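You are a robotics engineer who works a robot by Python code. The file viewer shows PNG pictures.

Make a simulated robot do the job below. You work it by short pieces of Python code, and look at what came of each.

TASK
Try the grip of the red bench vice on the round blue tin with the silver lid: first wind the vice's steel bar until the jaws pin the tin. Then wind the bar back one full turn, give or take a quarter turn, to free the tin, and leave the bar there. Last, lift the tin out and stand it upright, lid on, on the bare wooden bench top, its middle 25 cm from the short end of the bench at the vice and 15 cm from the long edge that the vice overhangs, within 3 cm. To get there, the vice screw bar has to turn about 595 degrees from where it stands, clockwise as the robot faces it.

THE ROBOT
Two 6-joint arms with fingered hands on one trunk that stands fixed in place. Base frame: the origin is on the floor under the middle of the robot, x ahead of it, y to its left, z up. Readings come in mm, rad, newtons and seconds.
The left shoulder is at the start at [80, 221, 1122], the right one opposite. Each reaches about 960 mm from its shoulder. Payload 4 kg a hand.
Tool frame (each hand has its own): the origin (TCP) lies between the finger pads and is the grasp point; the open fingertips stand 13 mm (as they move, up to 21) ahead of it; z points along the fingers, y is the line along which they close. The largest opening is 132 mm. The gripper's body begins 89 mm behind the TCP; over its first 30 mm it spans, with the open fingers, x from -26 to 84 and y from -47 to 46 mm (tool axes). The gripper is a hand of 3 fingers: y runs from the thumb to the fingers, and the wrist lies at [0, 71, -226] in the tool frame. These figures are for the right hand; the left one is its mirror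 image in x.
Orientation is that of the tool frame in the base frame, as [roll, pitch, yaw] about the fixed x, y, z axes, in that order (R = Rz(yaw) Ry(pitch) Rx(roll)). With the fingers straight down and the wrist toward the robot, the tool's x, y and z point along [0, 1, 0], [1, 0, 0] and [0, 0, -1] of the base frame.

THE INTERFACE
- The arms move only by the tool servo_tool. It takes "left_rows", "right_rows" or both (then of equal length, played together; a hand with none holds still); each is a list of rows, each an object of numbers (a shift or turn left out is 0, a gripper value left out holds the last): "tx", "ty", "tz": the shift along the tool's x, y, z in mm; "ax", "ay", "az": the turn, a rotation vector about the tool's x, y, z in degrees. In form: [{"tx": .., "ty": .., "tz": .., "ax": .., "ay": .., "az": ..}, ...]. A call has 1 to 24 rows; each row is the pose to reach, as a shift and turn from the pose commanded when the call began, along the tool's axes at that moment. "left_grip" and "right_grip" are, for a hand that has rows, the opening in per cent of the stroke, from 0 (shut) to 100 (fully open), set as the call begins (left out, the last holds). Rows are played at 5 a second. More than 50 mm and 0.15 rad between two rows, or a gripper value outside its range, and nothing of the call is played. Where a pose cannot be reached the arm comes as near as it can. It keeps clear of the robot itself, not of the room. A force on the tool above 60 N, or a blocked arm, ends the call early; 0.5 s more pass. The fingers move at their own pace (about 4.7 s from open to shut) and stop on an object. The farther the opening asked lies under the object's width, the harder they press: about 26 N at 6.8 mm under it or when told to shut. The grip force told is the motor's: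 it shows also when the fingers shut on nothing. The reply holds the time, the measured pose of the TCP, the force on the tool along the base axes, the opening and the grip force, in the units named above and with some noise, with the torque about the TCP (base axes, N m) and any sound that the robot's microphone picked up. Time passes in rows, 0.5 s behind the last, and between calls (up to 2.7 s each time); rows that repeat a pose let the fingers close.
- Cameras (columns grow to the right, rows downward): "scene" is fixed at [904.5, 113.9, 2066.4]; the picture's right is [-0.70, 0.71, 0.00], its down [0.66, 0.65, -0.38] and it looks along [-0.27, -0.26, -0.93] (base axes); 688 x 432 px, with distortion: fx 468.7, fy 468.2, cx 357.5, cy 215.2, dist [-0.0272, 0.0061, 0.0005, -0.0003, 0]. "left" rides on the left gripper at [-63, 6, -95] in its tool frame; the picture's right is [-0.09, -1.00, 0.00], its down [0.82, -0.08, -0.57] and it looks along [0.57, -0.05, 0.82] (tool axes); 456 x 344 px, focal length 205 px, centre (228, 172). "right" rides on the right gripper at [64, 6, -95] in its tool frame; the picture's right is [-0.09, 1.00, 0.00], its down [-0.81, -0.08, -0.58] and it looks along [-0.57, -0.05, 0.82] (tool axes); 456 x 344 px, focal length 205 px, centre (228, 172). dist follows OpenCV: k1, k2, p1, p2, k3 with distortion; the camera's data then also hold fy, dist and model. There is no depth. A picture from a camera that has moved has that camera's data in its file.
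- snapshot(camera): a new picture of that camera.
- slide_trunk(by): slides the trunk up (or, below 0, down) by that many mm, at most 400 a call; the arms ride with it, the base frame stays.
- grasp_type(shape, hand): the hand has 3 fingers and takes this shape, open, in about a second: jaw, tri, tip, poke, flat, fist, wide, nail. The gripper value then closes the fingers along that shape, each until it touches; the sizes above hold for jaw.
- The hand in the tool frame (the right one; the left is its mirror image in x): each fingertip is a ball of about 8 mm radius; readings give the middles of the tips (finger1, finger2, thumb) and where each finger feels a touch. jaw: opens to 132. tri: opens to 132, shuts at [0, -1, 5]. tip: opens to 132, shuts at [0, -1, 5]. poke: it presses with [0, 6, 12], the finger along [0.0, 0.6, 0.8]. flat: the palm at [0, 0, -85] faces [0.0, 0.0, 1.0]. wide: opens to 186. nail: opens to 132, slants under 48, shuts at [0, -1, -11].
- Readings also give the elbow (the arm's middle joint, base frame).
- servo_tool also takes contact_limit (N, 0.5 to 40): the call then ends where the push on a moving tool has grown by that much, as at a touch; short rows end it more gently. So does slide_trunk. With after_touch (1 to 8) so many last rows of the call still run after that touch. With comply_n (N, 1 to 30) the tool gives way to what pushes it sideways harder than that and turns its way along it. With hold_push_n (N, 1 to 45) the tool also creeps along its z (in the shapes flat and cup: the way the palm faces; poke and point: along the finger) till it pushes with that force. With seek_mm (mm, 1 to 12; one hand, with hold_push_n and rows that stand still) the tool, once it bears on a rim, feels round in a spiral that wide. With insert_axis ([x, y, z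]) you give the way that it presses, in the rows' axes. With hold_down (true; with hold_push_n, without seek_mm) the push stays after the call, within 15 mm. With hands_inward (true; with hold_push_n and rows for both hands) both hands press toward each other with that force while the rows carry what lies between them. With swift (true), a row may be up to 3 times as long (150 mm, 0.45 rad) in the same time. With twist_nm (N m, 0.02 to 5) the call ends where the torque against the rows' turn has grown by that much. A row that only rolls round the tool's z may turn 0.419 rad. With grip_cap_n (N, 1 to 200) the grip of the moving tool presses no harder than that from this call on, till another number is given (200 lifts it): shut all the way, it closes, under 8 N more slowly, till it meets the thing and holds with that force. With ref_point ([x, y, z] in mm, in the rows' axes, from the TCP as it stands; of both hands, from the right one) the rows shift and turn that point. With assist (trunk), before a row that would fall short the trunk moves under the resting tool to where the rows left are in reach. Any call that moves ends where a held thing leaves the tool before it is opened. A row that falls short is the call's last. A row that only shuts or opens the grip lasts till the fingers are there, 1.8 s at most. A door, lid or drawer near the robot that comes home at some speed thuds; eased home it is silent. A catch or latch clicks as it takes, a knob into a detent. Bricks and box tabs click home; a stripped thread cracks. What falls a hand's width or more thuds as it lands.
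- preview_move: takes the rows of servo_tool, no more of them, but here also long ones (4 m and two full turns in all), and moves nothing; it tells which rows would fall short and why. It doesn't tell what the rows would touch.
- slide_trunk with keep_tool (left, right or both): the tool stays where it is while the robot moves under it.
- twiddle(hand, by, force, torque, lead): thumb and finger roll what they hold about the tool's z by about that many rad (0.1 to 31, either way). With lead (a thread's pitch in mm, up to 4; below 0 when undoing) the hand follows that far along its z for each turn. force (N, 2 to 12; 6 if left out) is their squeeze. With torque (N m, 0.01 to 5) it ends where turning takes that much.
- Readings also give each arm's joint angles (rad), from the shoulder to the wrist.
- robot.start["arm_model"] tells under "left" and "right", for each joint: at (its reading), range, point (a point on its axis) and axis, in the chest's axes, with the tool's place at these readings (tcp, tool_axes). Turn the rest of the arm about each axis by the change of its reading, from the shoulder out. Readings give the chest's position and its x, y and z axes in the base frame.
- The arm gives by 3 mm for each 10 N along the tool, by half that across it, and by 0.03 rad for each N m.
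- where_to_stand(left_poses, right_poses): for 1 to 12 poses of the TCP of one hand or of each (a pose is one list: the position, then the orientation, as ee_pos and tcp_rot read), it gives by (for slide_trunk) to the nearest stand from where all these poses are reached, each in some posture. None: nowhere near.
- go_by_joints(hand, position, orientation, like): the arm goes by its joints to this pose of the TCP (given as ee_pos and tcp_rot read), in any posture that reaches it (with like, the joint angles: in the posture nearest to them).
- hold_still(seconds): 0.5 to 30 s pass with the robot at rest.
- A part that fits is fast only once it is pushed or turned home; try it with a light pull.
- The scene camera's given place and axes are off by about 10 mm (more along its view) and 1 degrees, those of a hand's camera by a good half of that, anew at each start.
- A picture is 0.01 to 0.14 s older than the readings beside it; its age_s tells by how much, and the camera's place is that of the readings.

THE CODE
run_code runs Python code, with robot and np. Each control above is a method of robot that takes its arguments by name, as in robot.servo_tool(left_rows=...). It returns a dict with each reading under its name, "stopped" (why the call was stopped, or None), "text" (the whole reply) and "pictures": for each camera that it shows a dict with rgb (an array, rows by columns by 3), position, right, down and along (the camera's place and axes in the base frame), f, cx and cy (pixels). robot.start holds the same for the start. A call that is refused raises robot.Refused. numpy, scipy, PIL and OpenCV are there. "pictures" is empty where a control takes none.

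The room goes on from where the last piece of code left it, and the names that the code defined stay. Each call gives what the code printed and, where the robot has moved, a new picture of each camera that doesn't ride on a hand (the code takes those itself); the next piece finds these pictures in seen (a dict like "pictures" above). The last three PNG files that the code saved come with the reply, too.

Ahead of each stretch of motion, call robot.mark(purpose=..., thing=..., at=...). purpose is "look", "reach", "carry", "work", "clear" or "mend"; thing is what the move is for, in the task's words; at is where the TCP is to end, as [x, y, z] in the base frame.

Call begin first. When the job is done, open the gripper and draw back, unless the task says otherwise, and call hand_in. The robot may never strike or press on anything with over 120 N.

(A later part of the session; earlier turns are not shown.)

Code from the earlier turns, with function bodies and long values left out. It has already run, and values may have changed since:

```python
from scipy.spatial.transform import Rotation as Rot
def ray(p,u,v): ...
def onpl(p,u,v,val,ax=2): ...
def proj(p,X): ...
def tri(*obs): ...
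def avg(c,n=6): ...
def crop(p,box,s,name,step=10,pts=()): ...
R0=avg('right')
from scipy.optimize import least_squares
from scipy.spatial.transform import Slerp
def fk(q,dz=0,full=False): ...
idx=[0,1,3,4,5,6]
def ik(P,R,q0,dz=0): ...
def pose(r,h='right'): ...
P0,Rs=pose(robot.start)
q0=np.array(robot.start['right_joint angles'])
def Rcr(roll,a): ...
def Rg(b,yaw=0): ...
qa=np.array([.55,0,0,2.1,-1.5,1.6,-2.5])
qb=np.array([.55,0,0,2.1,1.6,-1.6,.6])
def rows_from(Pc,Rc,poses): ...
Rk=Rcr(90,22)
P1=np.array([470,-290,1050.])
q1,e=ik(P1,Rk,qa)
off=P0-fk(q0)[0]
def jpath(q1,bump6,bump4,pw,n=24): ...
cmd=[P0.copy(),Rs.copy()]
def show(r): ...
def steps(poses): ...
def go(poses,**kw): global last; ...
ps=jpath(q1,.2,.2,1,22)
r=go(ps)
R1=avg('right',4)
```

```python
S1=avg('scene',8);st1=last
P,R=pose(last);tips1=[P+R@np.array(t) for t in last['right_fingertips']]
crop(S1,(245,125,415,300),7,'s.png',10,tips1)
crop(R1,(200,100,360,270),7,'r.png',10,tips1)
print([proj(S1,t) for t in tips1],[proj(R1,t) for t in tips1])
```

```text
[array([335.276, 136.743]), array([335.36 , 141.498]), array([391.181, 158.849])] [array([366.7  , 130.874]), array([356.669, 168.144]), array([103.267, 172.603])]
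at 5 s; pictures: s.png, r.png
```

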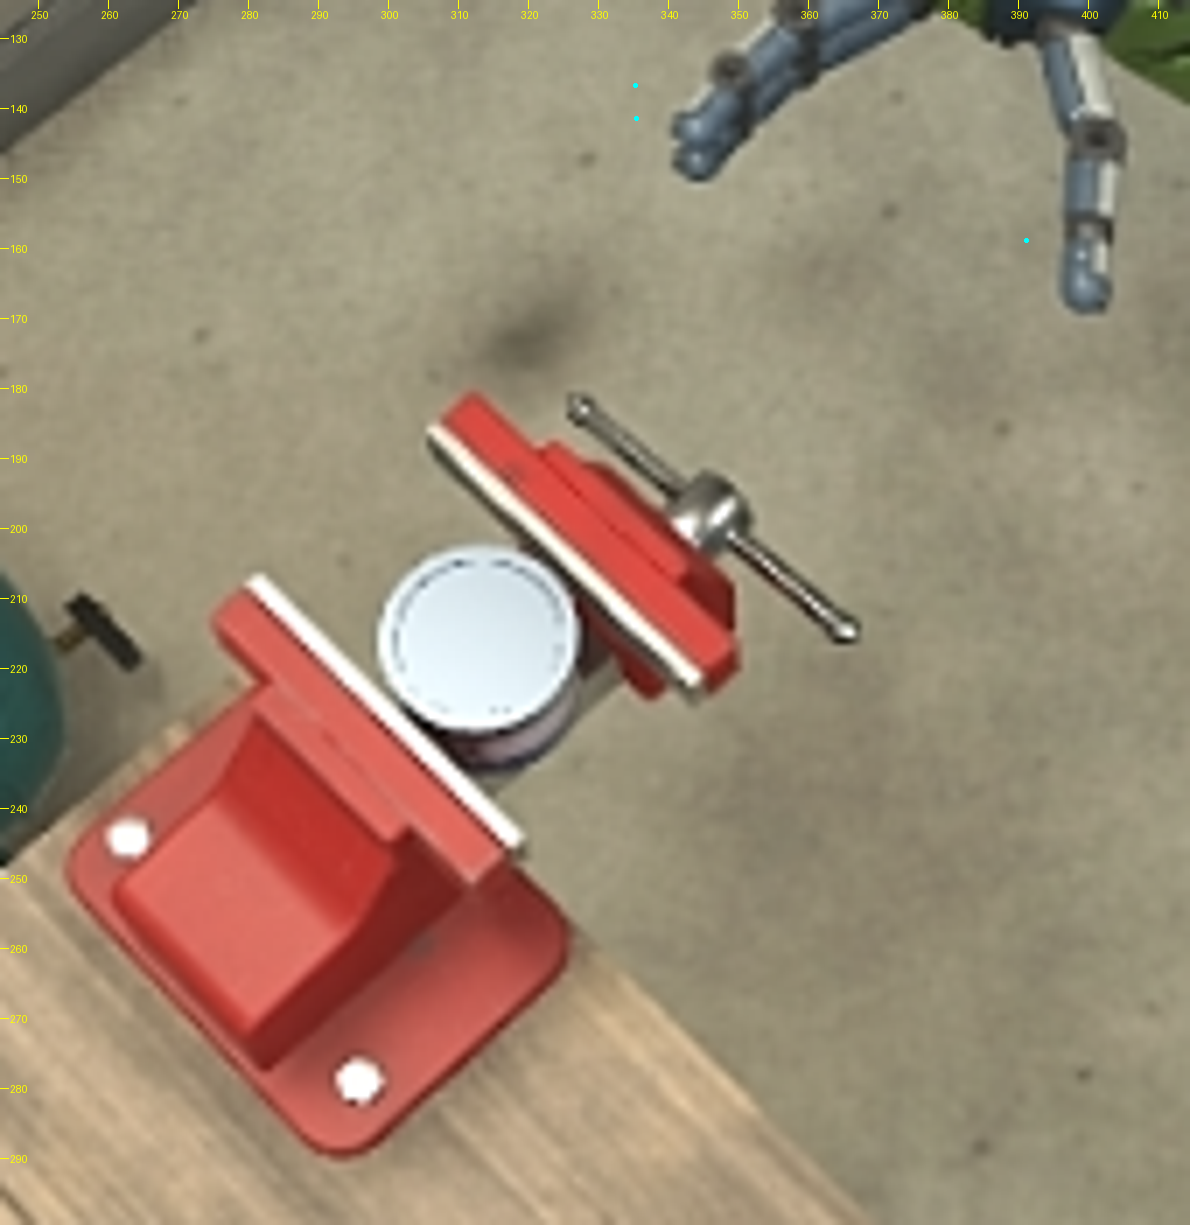

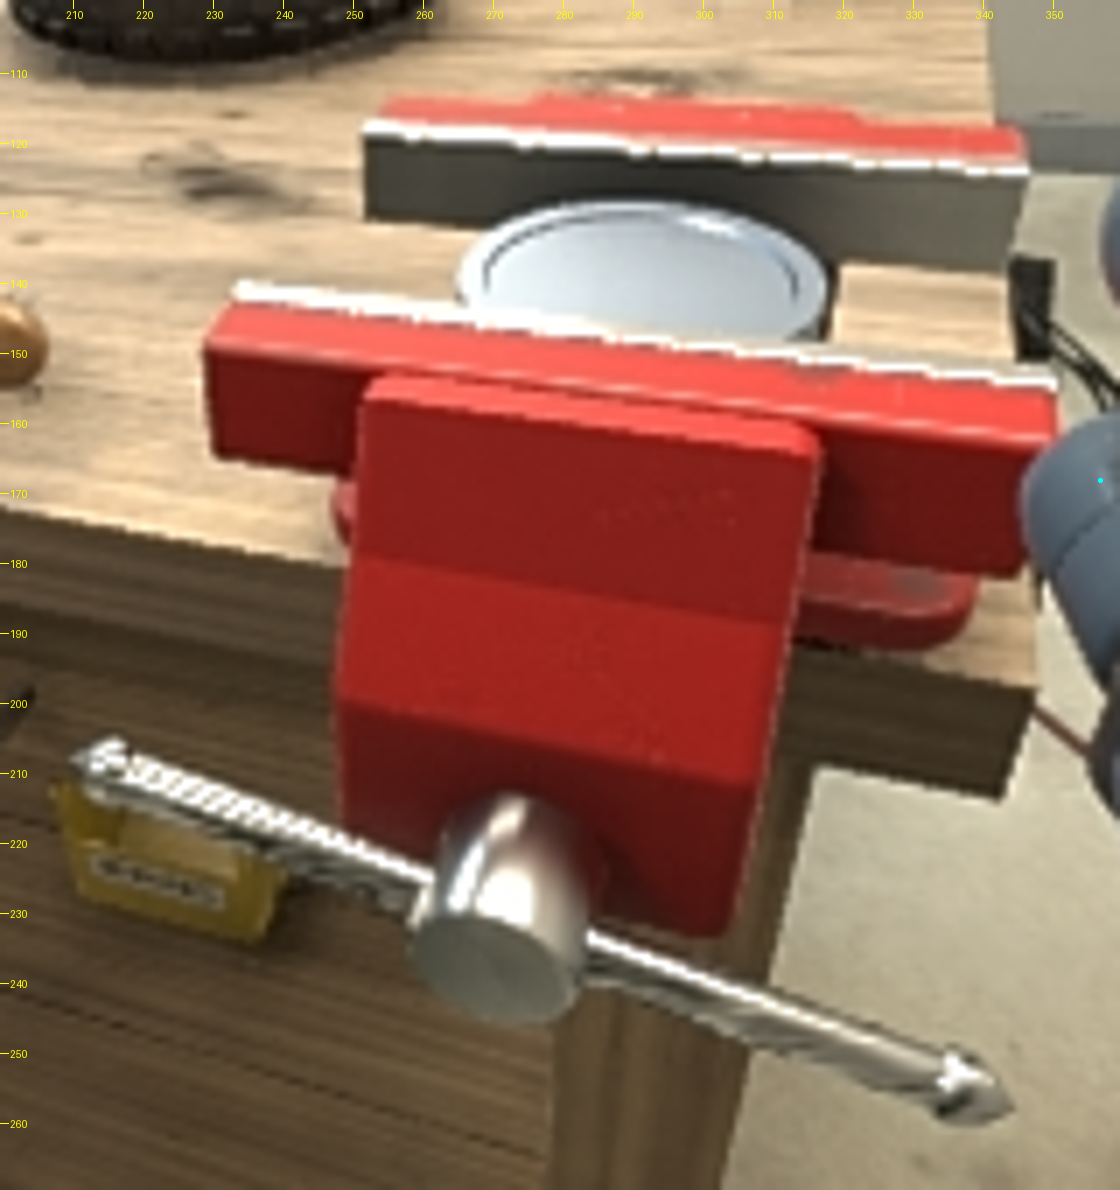

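```python
def adj(p,x,hand):
    q=dict(p);M=np.c_[p['right'],p['down'],p['along']]
    M2=M@Rot.from_rotvec(np.radians(x[3:6])).as_matrix()
    q['position']=np.array(p['position'])+M@x[:3];q['right'],q['down'],q['along']=M2.T
    return q
pics={'S':S1,'R0':R0,'R1':R1}
obs={'bL':{'S':(365.1,214.4),'R1':(214.9,209.1),'R0':(426.5,28.3)},
 'bR':{'S':(327.5,182.9),'R1':(337.5,254.9)},
 'fL':{'S':(344.1,222.2),'R1':(233.2,140.9)},'fR':{'S':(306.4,185.8),'R1':(350.4,154.4)},
 'rL':{'S':(318.5,244.9),'R1':(251.5,117.5)},'rR':{'S':(280.8,207.2),'R1':(346.2,123.4)},
 'cL':{'S':(349.9,216.6),'R1':(228.8,148.8)},'cR':{'S':(312.1,180.5),'R1':(350.9,162.8)},
 'tin':{'S':(312.9,215.6),'R1':(291,139.3)}}
known=[('S',tips1[0],(343.8,143.2),.7),('S',tips1[1],(343.9,147.3),.7),('S',tips1[2],(399.6,165.8),.7)]
# bench: long edge / short edge pixels
longE={'S':[(327.0,257.7),(368.6,299.4),(470,401.5)],'R1':[(200,171.8),(246,180),(335,195.3),(347.5,197.5),(120,156.7)]}
shortE={'S':[(245,248),(269.5,227.8),(150,330)],'R1':[(347.5,197.5),(339.5,91),(341.5,115)]}
def ba(verbose=True):
    names=list(obs)
    X0=[tri(*[(pics[c],*uv) for c,uv in obs[n].items()])[0] for n in names]
    def cams(x): return {c:adj(p,x[:6] if c=='S' else x[6:12],c!='S') for c,p in pics.items()}
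    def f(x,v=False):
        C=cams(x);res=list(x[:6]/[7,7,12,.8,.8,.8])+list(x[6:12]/[4,4,5,.45,.45,.45])
        X=dict(zip(names,x[16:].reshape(-1,3)))
        for n in names:
            for c,uv in obs[n].items():
                e=proj(C[c],X[n])-uv;res+=list(e/(.4 if c=='S' else .8))
                if v:print(n,c,e.round(1),end='; ')
        for c,Q,uv,s in known:
            e=proj(C[c],Q)-uv;res+=list(e/s)
            if v:print('k',e.round(1),end='; ')
        K=x[12:15];a=np.radians(x[15])
        for E,d in ((longE,np.array([-np.sin(a),np.cos(a),0])),(shortE,np.array([np.cos(a),np.sin(a),0]))):
            for c,l in E.items():
                for uv in l:
                    o,dd=ray(C[c],*uv);n_=np.cross(K-o,d);e=dd@n_/np.linalg.norm(n_)*C[c]['f'];res.append(e/.8)
                    if v:print('e',c,round(e,1),end='; ')
        zs=np.array([X[n][2] for n in ('fL','fR','rL','rR')]);res+=list((zs-zs.mean())/.5)
        return np.array(res)
    s=least_squares(f,np.r_[np.zeros(12),700,-400,850,0,np.ravel(X0)])
    f(s.x,verbose);sd=np.sqrt(np.diag(np.linalg.inv(s.jac.T@s.jac)))
    print('\ncams',s.x[:12].round(2),'\nbench',s.x[12:16].round(1),sd[12:16].round(1))
    X=dict(zip(names,s.x[16:].reshape(-1,3)))
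    for n,d in zip(names,sd[16:].reshape(-1,3)): print(n,X[n].round(1),d.round(1))
    return s.x,X,cams(s.x)
xb,X,C=ba()
print((X['bL']+X['bR'])/2,X['bL']-X['bR'])
```

```text
bL S [0.1 0.1]; bL R1 [-0.1 -0.3]; bL R0 [-0.2  0.3]; bR S [0. 0.]; bR R1 [ 0. -0.]; fL S [0.  0.1]; fL R1 [0.1 0.1]; fR S [-0.1 -0.2]; fR R1 [-0.3 -0.3]; rL S [0.1 0.1]; rL R1 [0.3 0.2]; rR S [0. 0.]; rR R1 [0.1 0.1]; cL S [-0.1 -0. ]; cL R1 [-0.2  0.1]; cR S [0.1 0.1]; cR R1 [ 0.2 -0. ]; tin S [-0. -0.]; tin R1 [-0.1  0. ]; k [-0.  -0.6]; k [-0.2  0. ]; k [-0.6 -0.1]; e S 0.1; e S -0.1; e S 0.0; e R1 -0.3; e R1 -0.3; e R1 0.1; e R1 0.1; e R1 0.6; e S 0.6; e S 0.1; e S -0.2; e R1 -0.2; e R1 -0.2; e R1 -0.0; 
cams [-4.39 -3.27 -3.36  0.56 -0.62 -1.18  1.11 -2.78 10.01 -0.43 -0.13 -0.12] 
bench [ 699.7 -399.5  854.2   -0.1] [2.8 2.1 2.7 0.4]
bL [ 555.6 -224.4  916.1] [1.8 1.4 2.1]
bR [ 555.3 -375.   889. ] [1.6 1.4 2.6]
fL [ 627.3 -228.   979.4] [2.  1.5 1.7]
fR [ 626.6 -370.8  979.2] [1.9 1.2 1.7]
rL [ 713.8 -228.3  979.4] [2.5 1.6 1.7]
rR [ 714.1 -370.4  979.4] [2.4 1.4 1.7]
cL [ 606.3 -229.3  978.8] [1.9 1.5 2. ]
cR [ 606.3 -370.4  980.3] [1.8 1.2 1.8]
tin [ 669.  -300.2  969. ] [2.1 1.3 2. ]
[ 555.404 -299.697  902.565] [  0.305 150.627  27.14 ]
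at 5 s; pictures: none, as the robot has not moved
```

```python
hub=(X['bL']+X['bR'])/2
print(onpl(C['R1'],275,223,hub[2]),onpl(C['R1'],270.3,236.5,hub[2]))
robot.mark(purpose='reach',thing="the vice's steel bar",at=[555,-355,925])
r=robot.grasp_type(shape='poke',hand='right');last=r;show(r);print(r['right_fingertips'])
R2=avg('right',3);S2=avg('scene',4)
P,R=pose(last);tips2=[P+R@np.array(t) for t in last['right_fingertips']];print(np.array(tips2))
crop(adj(S2,xb[:6],0),(320,50,440,190),7,'s.png',10,tips2)
crop(adj(R2,xb[6:12],1),(0,0,456,344),2,'r.png',20,tips2)
```

```text
[ 567.508 -301.417  902.565] [ 545.79  -300.376  902.565]
t 7.0 stopped None pos [468.9, -291.3, 1051.1] rot [2.943, -1.568, 0.584] F [-1.0, 0.5, 0.0] T [0.0, 0.0, 0.03] gap 0.1 gf 0.1
[[11.7, 12.0, -19.3], [-12.1, 12.3, -20.0], [-0.2, 23.8, -13.3]]
[[ 455.554 -309.657 1062.859]
 [ 454.963 -310.235 1039.062]
 [ 465.522 -318.354 1050.95 ]]
at 7 s; pictures: scene, s.png, r.png
```

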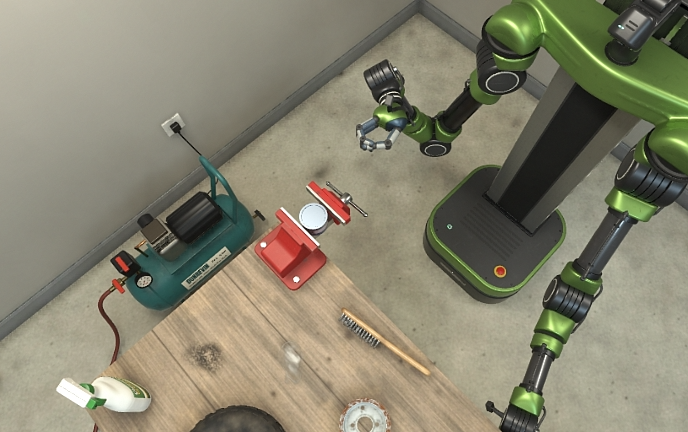

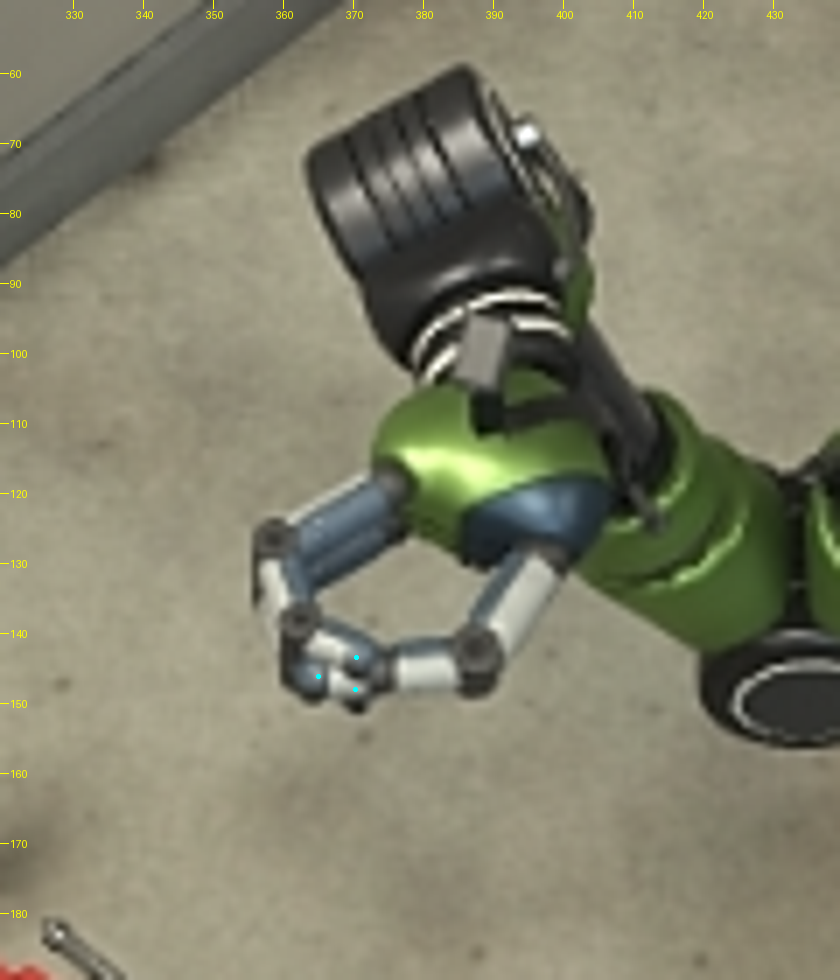

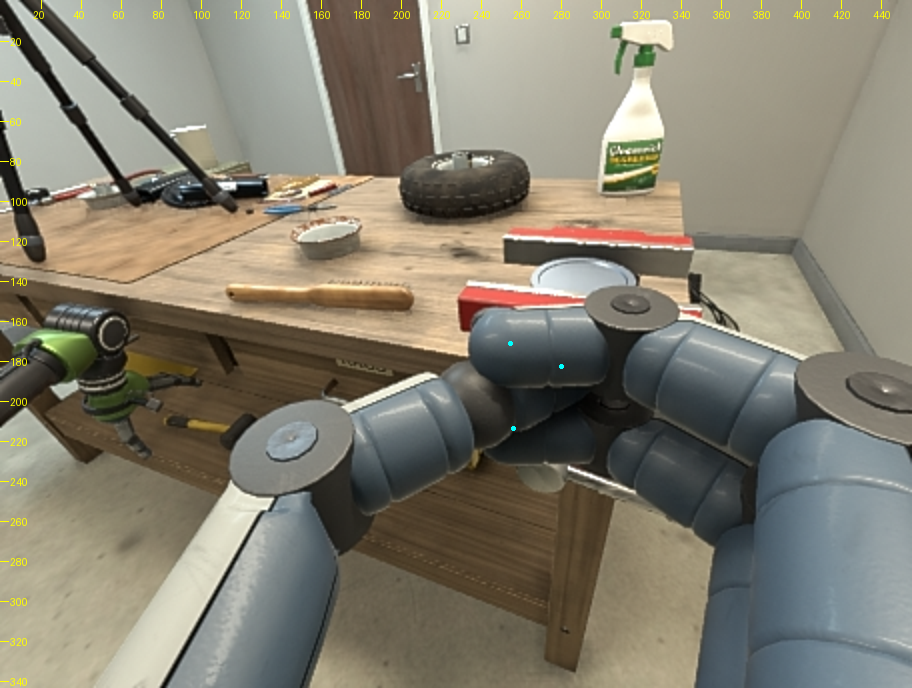

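```python
print(last['text'])
r=robot.hold_still(seconds=0.5);last=r;print(r['text'])
```

```text
time: 7.0
left_ee_pos: [689.0, 442.4, 590.9]
left_tcp_rot: [2.67, -0.164, 1.611]
left_ft_force: [0.5, -0.2, 0.0]
left_wrist_torque: [0.01, 0.01, -0.02]
left_finger_gap: 131.9
left_grip_force: 0.0
left_shape: jaw
left_fingertips: [[-12.2, 73.9, 4.8], [12.7, 73.4, 5.4], [-0.3, -75.1, 3.2]]
left_joint angles: [0.309, 0.635, 0.0, 0.988, -0.22, -1.794, -0.283]
left_elbow: [318.0, 296.3, 844.5]
right_ee_pos: [468.9, -291.3, 1051.1]
right_tcp_rot: [2.943, -1.568, 0.584]
right_ft_force: [-1.0, 0.5, 0.0]
right_wrist_torque: [0.0, 0.0, 0.03]
right_finger_gap: 0.1
right_grip_force: 0.1
right_shape: poke
right_fingertips: [[11.7, 12.0, -19.3], [-12.1, 12.3, -20.0], [-0.2, 23.8, -13.3]]
right_joint angles: [0.822, 0.206, 0.0, 2.475, -1.271, 1.719, -2.011]
right_elbow: [158.0, -304.5, 760.2]
trunk travel left (down, up): [-374.0, 466.0]
chest position: [2.5, 0.5, 1122.2]
chest axes: [[1.0, 0.0, -0.0025], [0.0, 1.0, 0.0], [0.0025, 0.0, 1.0]]
time: 7.6
left_ee_pos: [689.0, 442.4, 590.9]
left_tcp_rot: [2.67, -0.164, 1.611]
left_ft_force: [0.3, -0.1, -0.2]
left_mean force: [-0.16, -0.23, 0.21]
left_wrist_torque: [0.03, 0.0, -0.01]
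left_finger_gap: 131.9
left_grip_force: 0.1
left_shape: jaw
left_fingertips: [[-12.2, 73.9, 4.8], [12.7, 73.4, 5.4], [-0.3, -75.1, 3.2]]
left_joint angles: [0.309, 0.635, 0.0, 0.988, -0.22, -1.794, -0.283]
left_elbow: [318.0, 296.3, 844.5]
right_ee_pos: [469.0, -291.2, 1051.1]
right_tcp_rot: [2.943, -1.568, 0.584]
right_ft_force: [0.6, 0.5, 0.0]
right_mean force: [0.33, -0.2, 0.26]
right_wrist_torque: [0.01, -0.02, 0.0]
right_finger_gap: 0.1
right_grip_force: 0.1
right_shape: poke
right_fingertips: [[11.7, 13.9, -22.3], [-11.8, 13.5, -22.3], [0.0, 24.8, -16.1]]
right_joint angles: [0.822, 0.206, 0.0, 2.475, -1.271, 1.719, -2.011]
right_elbow: [158.0, -304.5, 760.2]
trunk travel left (down, up): [-374.0, 466.0]
chest position: [2.5, 0.5, 1122.2]
chest axes: [[1.0, 0.0, -0.0025], [0.0, 1.0, 0.0], [0.0025, 0.0, 1.0]]
at 8 s; pictures: scene
```

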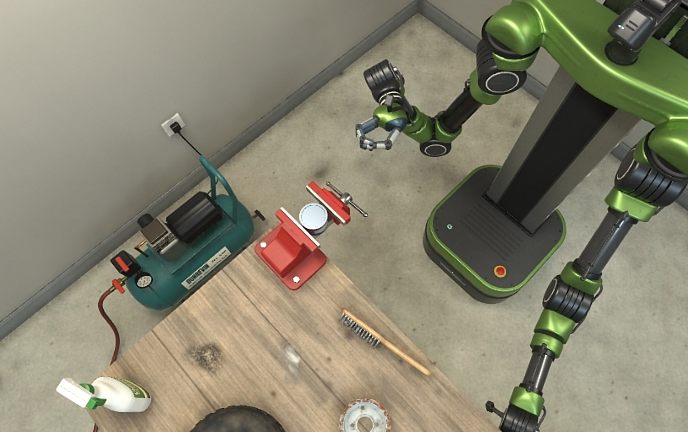

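```python
r=robot.snapshot(camera='right');print(r.keys(),r['text'])
R2=avg('right',3);S2=avg('scene',4)
P,R=pose(last);tips2=[P+R@np.array(t) for t in last['right_fingertips']]+[P+R@[0,6,12]]
crop(adj(S2,xb[:6],0),(320,50,440,190),7,'s.png',10,tips2)
crop(adj(R2,xb[6:12],1),(0,0,456,344),2,'r.png',20,tips2)
print(robot.preview_move(right_rows=[dict(tx=0)])['text'])
```

```text
dict_keys(['stopped', 'text', 'taken', 'pictures']) taken
every row is in reach
right fingertips at the last pose, as now bent (base frame): [[454.0, -311.0, 1063.0], [454.0, -311.0, 1039.0], [463.0, -319.0, 1051.0]]
at 8 s; pictures: scene, s.png, r.png
```

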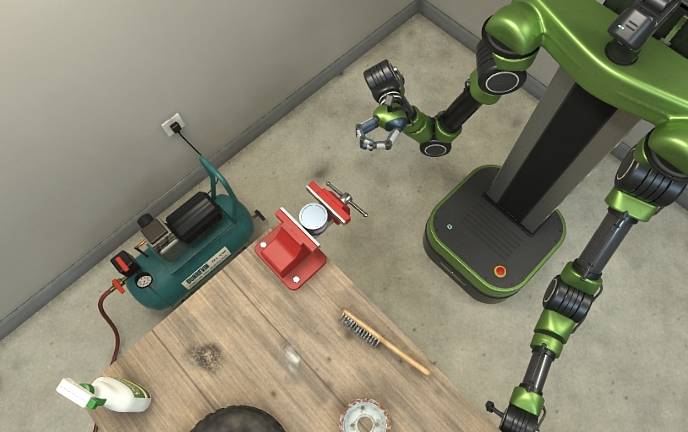

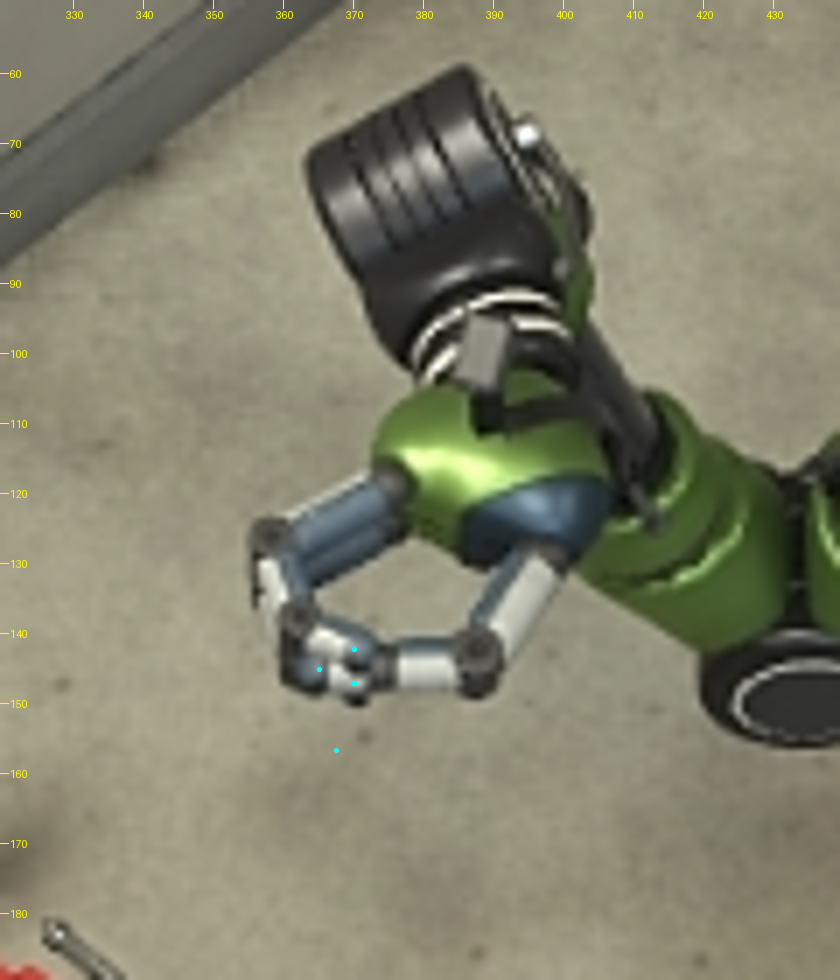

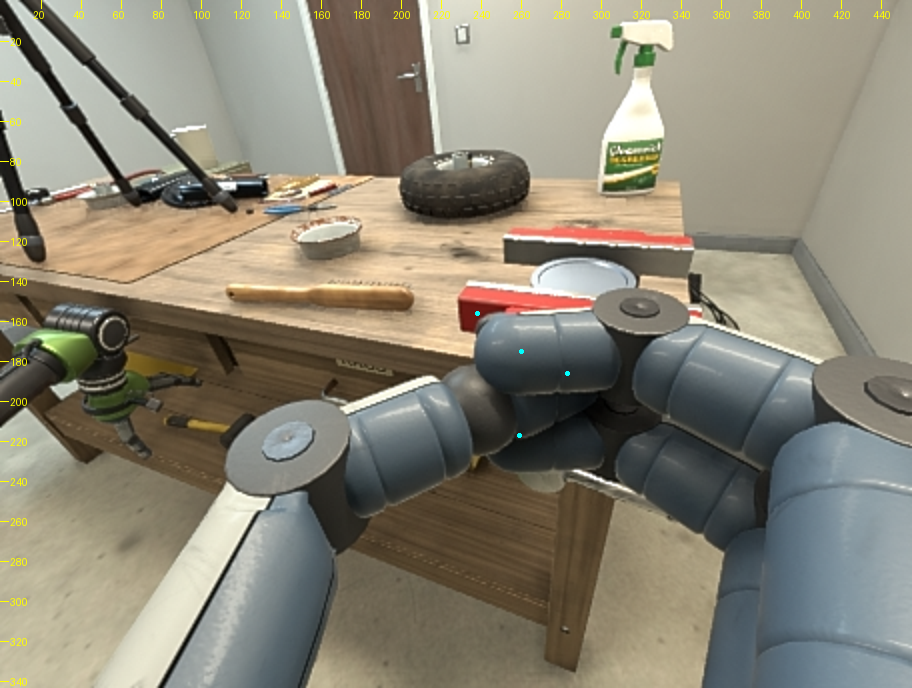

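```python
print(tri((C['S'],349.3,209),(C['R1'],247.3,199)))
for xx in (568,572,576,580):
    print(xx,[(onpl(C['R1'],*uv,xx,0)-hub).round(1) for uv in [(247.3,199),(308,211),(303,233)]])
Rk=Rcr(90,-13);TH=np.array([-.5,-75,4.])
PITCH=4.0;TH0=100.2
def peg(th,r=60,depth=10):
    t=np.radians(th);return hub+np.array([depth+PITCH*max(0,th+12-TH0)/360,-r*np.sin(t),r*np.cos(t)])
def tp(Q,R=None):
    R=Rk if R is None else R
    return (Q-R@TH,R)
def ease(s): return s*s*(3-2*s)*.5+.5*s
def line(Pa,Ra,Pb,Rb,n,e=ease):
    sl=Slerp([0,1],Rot.from_matrix([Ra,Rb]))
    return [(Pa+(Pb-Pa)*e(s),sl(min(1,e(s))).as_matrix()) for s in np.linspace(0,1,n+1)[1:]]
Q1=np.array([528,-325,975.])
app=line(cmd[0],cmd[1],*tp(Q1),8);print(steps(app))
circ=[tp(peg(t)) for t in np.arange(60,440,25)]
print(robot.preview_move(right_rows=rows_from(*cmd,app+circ))['text'])
q=np.array(last['right_joint angles']);Q=[]
for P,R in app+circ:
    q,e=ik(P,R,q);Q.append(np.r_[q[idx],e])
print(np.min(Q,0),np.max(Q,0))
```

```text
(array([ 577.186, -262.636,  924.618]), [0.2, 0.2])
568 [array([12.6, 34. , 31.2]), array([ 12.6, -36.8,  32.4]), array([ 12.6, -36.1,  -6.4])]
572 [array([16.6, 35.4, 27.2]), array([ 16.6, -36.9,  28.4]), array([ 16.6, -36.2, -11.3])]
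576 [array([20.6, 36.8, 23.1]), array([ 20.6, -37.1,  24.4]), array([ 20.6, -36.4, -16.2])]
580 [array([24.6, 38.3, 19.1]), array([ 24.6, -37.3,  20.4]), array([ 24.6, -36.5, -21.1])]
(np.float64(20.94322171191895), 0.09425459730008443)
every row is in reach
right fingertips at the last pose, as now bent (base frame): [[523.0, -439.0, 932.0], [523.0, -439.0, 908.0], [526.0, -451.0, 920.0]]
[ 0.444 -0.27   2.16  -2.004  1.022 -2.703  0.   ] [ 0.839  0.181  2.491 -1.32   1.701 -2.039  0.   ]
at 8 s; pictures: scene
```

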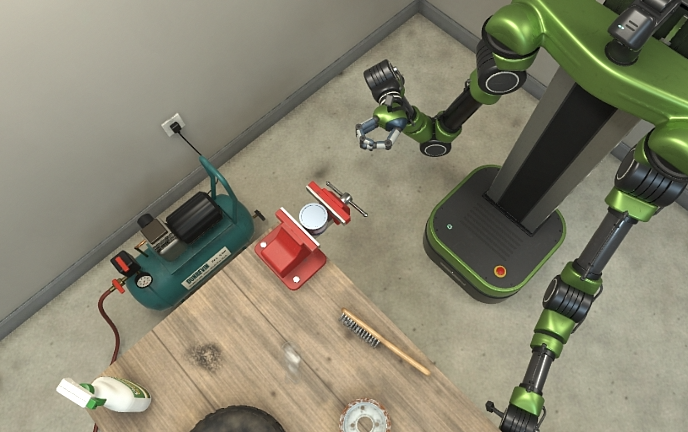

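```python
robot.mark(purpose='mend',thing="the right hand's fingers",at=cmd[0].tolist())
r=robot.grasp_type(shape='jaw',hand='right');last=r;show(r);print(r['right_fingertips'])
assert r['right_finger_gap']>100
robot.mark(purpose='reach',thing="the vice's steel bar",at=tp(peg(80))[0].tolist())
r=go(app,right_grip=100);print(r['right_fingertips'])
R3=avg('right',4);S3=avg('scene',6)
P,R=pose(last);tips3=[P+R@np.array(t) for t in last['right_fingertips']];print(np.array(tips3))
crop(adj(S3,xb[:6],0),(260,100,400,240),7,'s.png',10,tips3)
crop(adj(R3,xb[6:12],1),(0,0,456,344),3,'r.png',20,tips3+list(X.values()))
```

```text
t 8.5 stopped None pos [469.0, -291.2, 1051.1] rot [2.943, -1.568, 0.584] F [0.3, 0.3, -0.5] T [-0.01, -0.01, -0.01] gap 131.7 gf 0.2
[[11.6, 73.8, 6.1], [-12.8, 74.6, 6.7], [0.5, -74.0, 5.7]]
t 10.6 stopped None pos [505.7, -397.2, 976.6] rot [-0.535, -1.57, -2.833] F [-0.2, 0.6, 0.3] T [0.0, -0.02, -0.01] gap 131.6 gf 0.1
[[11.9, 73.8, 4.7], [-12.5, 73.4, 4.9], [0.3, -75.6, 3.9]]
[[ 493.705 -470.174  988.473]
 [ 494.008 -469.824  964.074]
 [ 526.471 -324.405  976.933]]
at 11 s; pictures: scene, s.png, r.png
```

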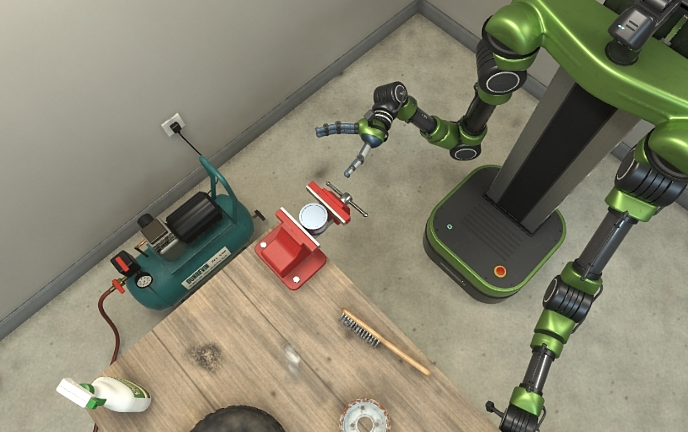

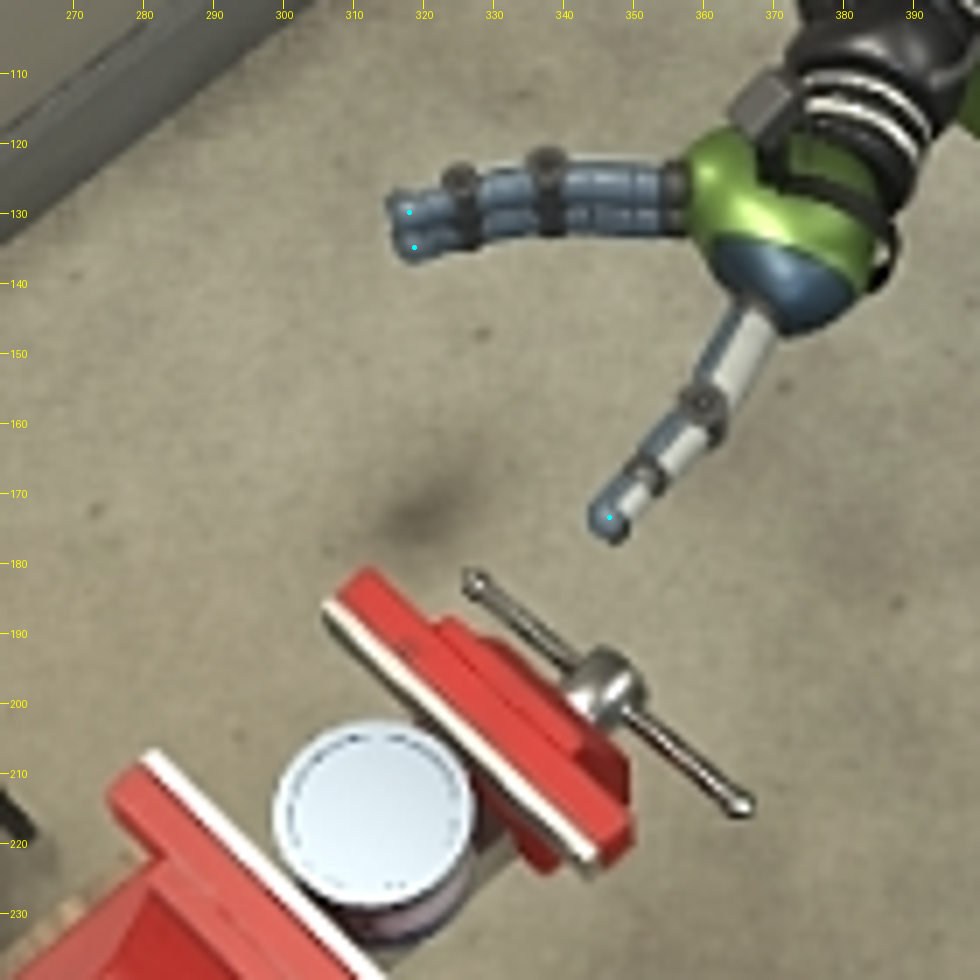

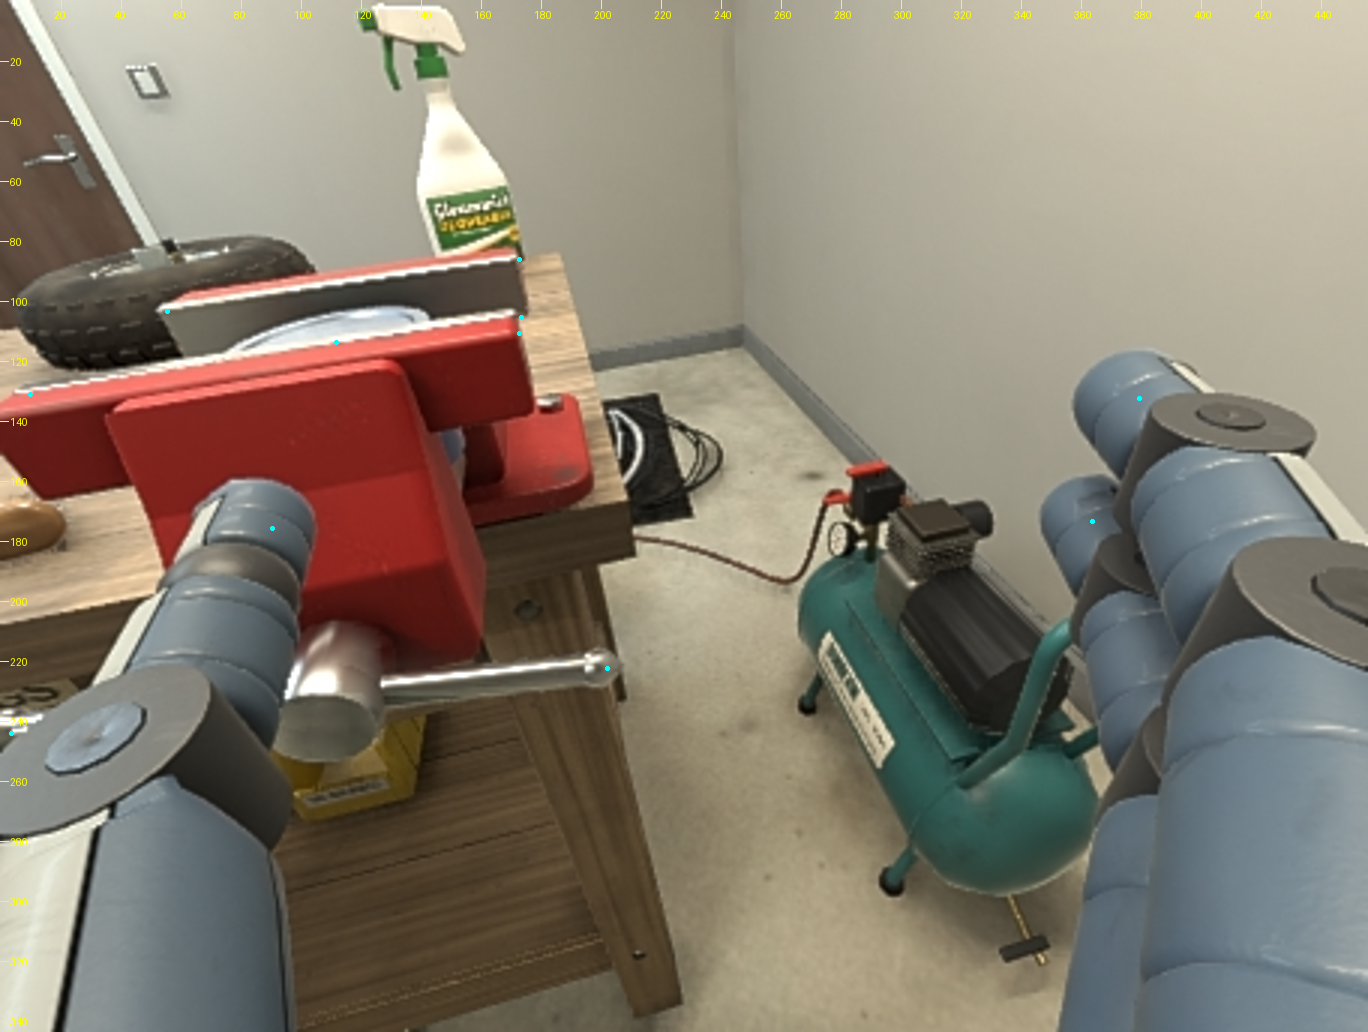

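```python
pics['R3']=R3
for n,uv in dict(bR=(199.3,221.7),fR=(171.8,104.2),rR=(171.5,85.5),rL=(52.8,102.5),fL=(5.2,129.8)).items(): obs[n]['R3']=uv
longE['R3']=[(209.5,166.5),(0,207.5)];shortE['R3']=[(209.5,166.5),(186.2,84.2)]
obs['sw']={'R1':(230.7,16.5),'R3':(48.8,26.5)}
known+=[('S',tips3[0],(317.7,129.6),.7),('S',tips3[1],(318.6,134.2),.7),('S',tips3[2],(346.4,173.7),.7)]
xb,X,C=ba()
hub=(X['bL']+X['bR'])/2;d=X['bR']-X['bL'];TH0=np.degrees(np.arctan2(-d[1],d[2]));print(hub,d,TH0)
```

```text
bL S [-0.   0.1]; bL R1 [-0.4 -0.1]; bL R0 [-0.1  0.4]; bR S [ 0.1 -0. ]; bR R1 [-0.1 -0.2]; bR R3 [0.3 0.1]; fL S [0.1 0. ]; fL R1 [-0.2  0. ]; fL R3 [0.2 0. ]; fR S [-0.  -0.2]; fR R1 [-0.1 -0.3]; fR R3 [-0.1  0.1]; rL S [0.1 0.1]; rL R1 [0.1 0.1]; rL R3 [ 0.1 -0.1]; rR S [0.1 0.1]; rR R1 [0.2 0.2]; rR R3 [-0.  -0.2]; cL S [-0.2 -0.1]; cL R1 [-0.3  0.1]; cR S [0.2 0.2]; cR R1 [ 0.3 -0.1]; tin S [-0. -0.]; tin R1 [-0.1  0. ]; sw R1 [ 0.3 -0.2]; sw R3 [-0.2  0.3]; k [-0.2 -0.7]; k [-0.3 -0.1]; k [-0.4 -0.2]; k [0.1 0. ]; k [-0.1  0.5]; k [ 0.1 -0.3]; e S 0.1; e S -0.1; e S -0.0; e R1 -0.2; e R1 -0.3; e R1 0.1; e R1 0.2; e R1 0.6; e R3 -0.3; e R3 0.3; e S 0.4; e S -0.0; e S -0.3; e R1 -0.4; e R1 -0.0; e R1 0.0; e R3 0.3; e R3 -0.1; 
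cams [-4.8  -4.84  2.98  0.51 -0.61 -1.12  1.05 -1.94 12.64 -0.31  0.03 -0.19] 
bench [ 698.7 -399.4  855.2   -0.1] [2.1 1.5 1.9 0.3]
bL [ 555.5 -225.   916.3] [1.5 1.2 1.6]
bR [ 555.  -374.   890.6] [1.3 1.  1.7]
fL [ 626.5 -228.5  979.4] [1.6 1.2 1.4]
fR [ 625.9 -370.3  979.2] [1.4 1.  1.3]
rL [ 712.7 -228.9  979.3] [1.9 1.3 1.4]
rR [ 712.9 -370.1  979.3] [1.8 1.2 1.4]
cL [ 605.7 -230.   978.5] [1.6 1.2 1.6]
cR [ 605.7 -369.8  980.3] [1.4 1.  1.5]
tin [ 668.  -300.3  968.9] [1.7 1.2 1.7]
sw [3160.4  752.5 1188.4] [291.5 118.9  18.3]
[ 555.259 -299.499  903.465] [  -0.435 -148.913  -25.714] 99.7969792085394
at 11 s; pictures: none, as the robot has not moved
```

```python
def bez(pts,n):
    pts=np.array(pts,float);out=[]
    for s in np.linspace(0,1,n+1)[1:]:
        p=pts
        while len(p)>1:p=p[:-1]*(1-s)+p[1:]*s
        out.append(p[0])
    return out
def state(r):
    P,R=pose(r);t=P+R@np.array(r['right_fingertips'][2]);d=t-hub
    th=np.degrees(np.arctan2(-d[1],d[2]));F=np.array(r.get('right_mean force',r['right_ft_force']))
    tg=np.array([0,-np.cos(np.radians(th)),-np.sin(np.radians(th))])
    print('thumb',r['right_fingertips'][2],'depth %.1f r %.1f th %.1f Ft %.1f'%(d[0],np.hypot(d[1],d[2]),th,F@tg),[l for l in r['text'].split('\n') if 'touch' in l or 'sound' in l])
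def barpts(a,adv):
    t=np.radians(a);u=np.array([0,-np.sin(t),np.cos(t)])*75.6
    return [hub+[adv,0,0]+u,hub+[adv,0,0]-u,X['fL']+[adv,0,0],X['fR']+[adv,0,0],X['tin']]
def look(a):
    global Sn,Rn
    Sn=adj(avg('scene',6),xb[:6],0);Rn=adj(avg('right',3),xb[6:12],1)
    pts=barpts(a,(a-TH0)/360*PITCH)
    crop(Sn,(270,150,400,260),8,'s.png',10,pts);crop(Rn,(0,0,456,344),3,'r.png',20,pts)
path=bez([Q1,peg(50,66,0),peg(62,63,10),peg(80)],5)+[peg(t) for t in (88,97,109,124,141,158,175,190)]
robot.mark(purpose='work',thing="the vice's steel bar",at=tp(peg(190))[0].tolist())
r=go([tp(Q) for Q in path]);state(r);look(202)
```

```text
t 13.7 stopped None pos [545.4, -362.7, 845.2] rot [-1.368, -1.569, -2.003] F [0.4, -2.0, 0.9] T [0.0, 0.01, -0.09] gap 131.6 gf 0.1
thumb [0.1, -76.9, 2.8] depth 10.4 r 59.1 th -169.2 Ft -1.8 ['right_touch: [-, -, [3.6, -84.0, -5.0]]']
at 14 s; pictures: scene, s.png, r.png
```

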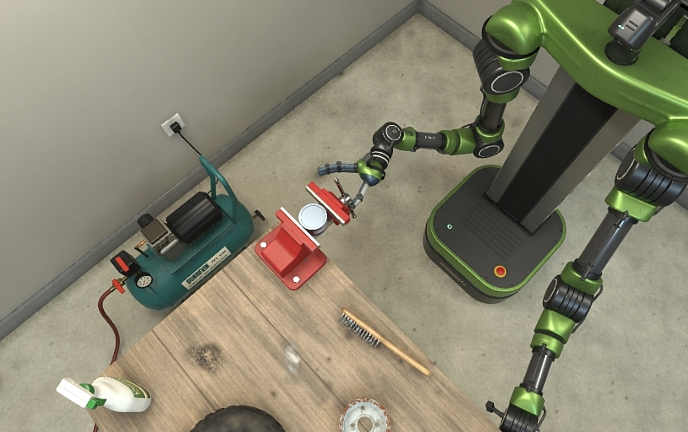

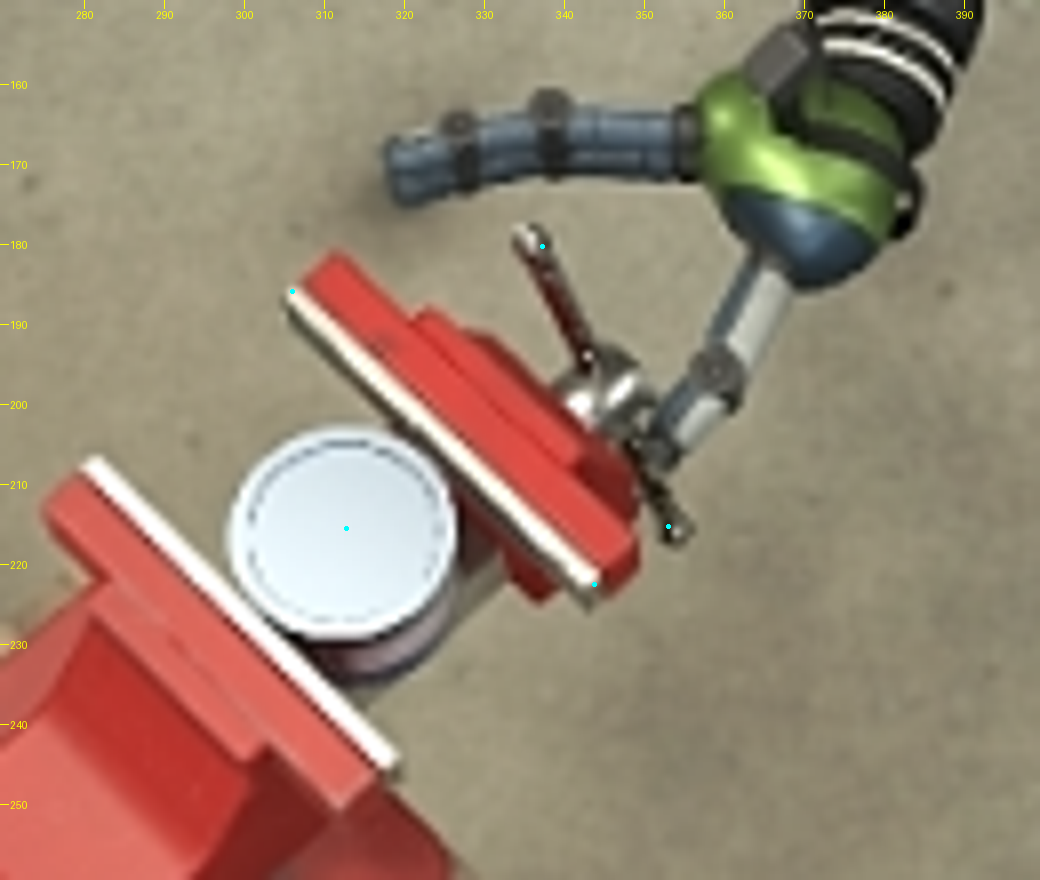

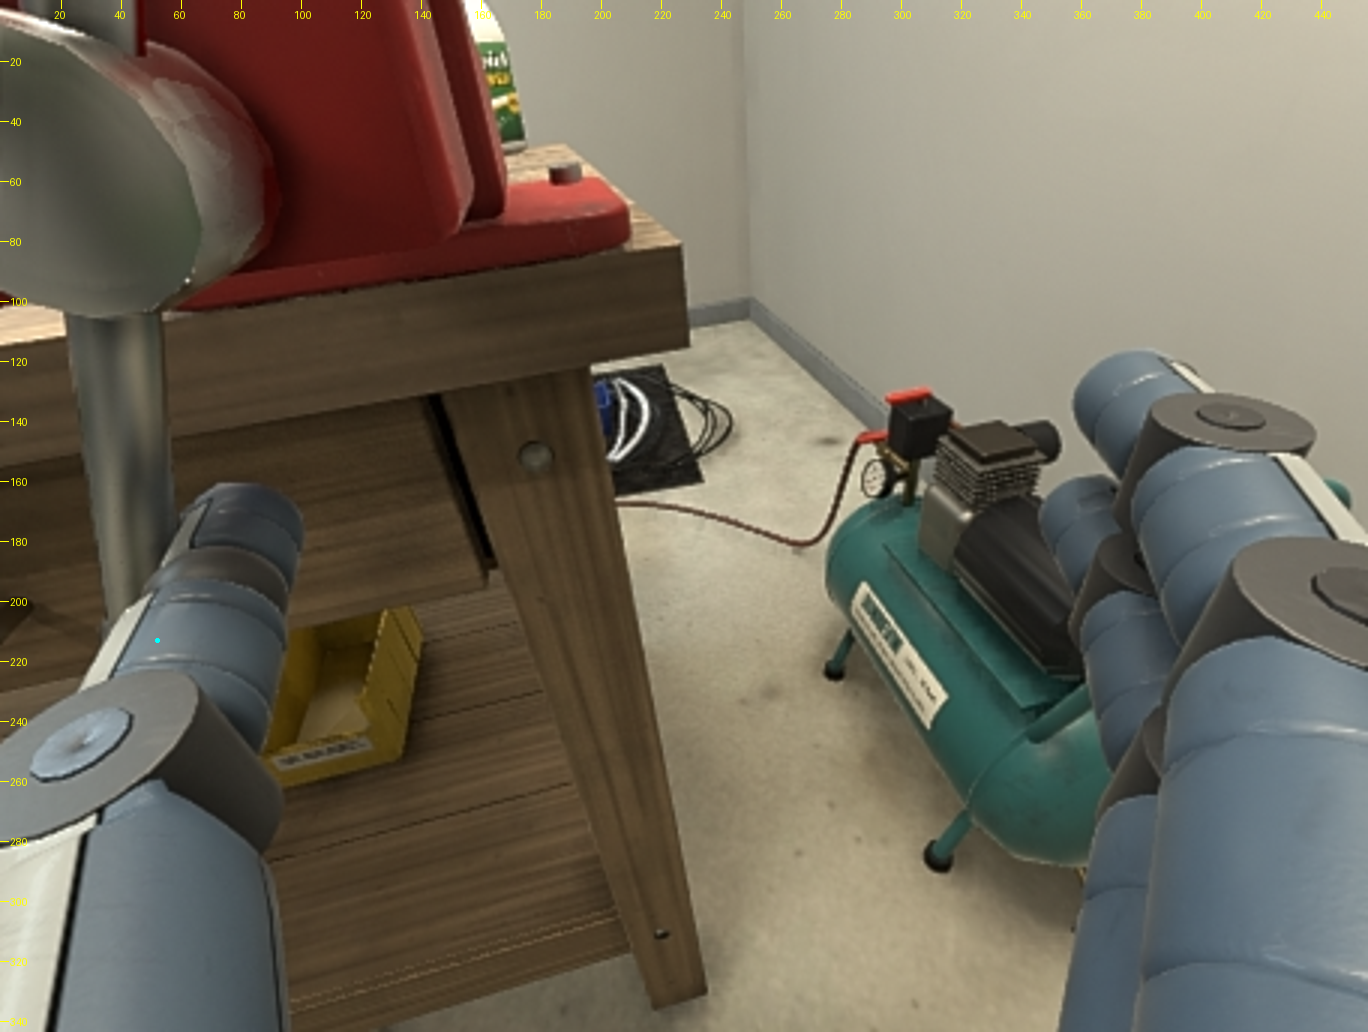

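```python
robot.mark(purpose='work',thing="the vice's steel bar",at=tp(peg(620))[0].tolist())
d=np.r_[10,16,[19]*20,15,9];ths=190+np.cumsum(d)*430/d.sum()
r=go([tp(peg(t)) for t in ths]);state(r);look(635)
```

```text
t 19.2 stopped None pos [549.8, -312.1, 895.2] rot [1.851, -1.569, 1.064] F [0.1, 0.1, -2.2] T [-0.13, 0.02, 0.01] gap 131.6 gf 0.1
thumb [-0.8, -79.4, 2.8] depth 15.1 r 64.8 th -98.2 Ft -2.2 ['right_touch: [-, -, [8.6, -77.5, -0.7]]']
at 19 s; pictures: scene, s.png, r.png
```

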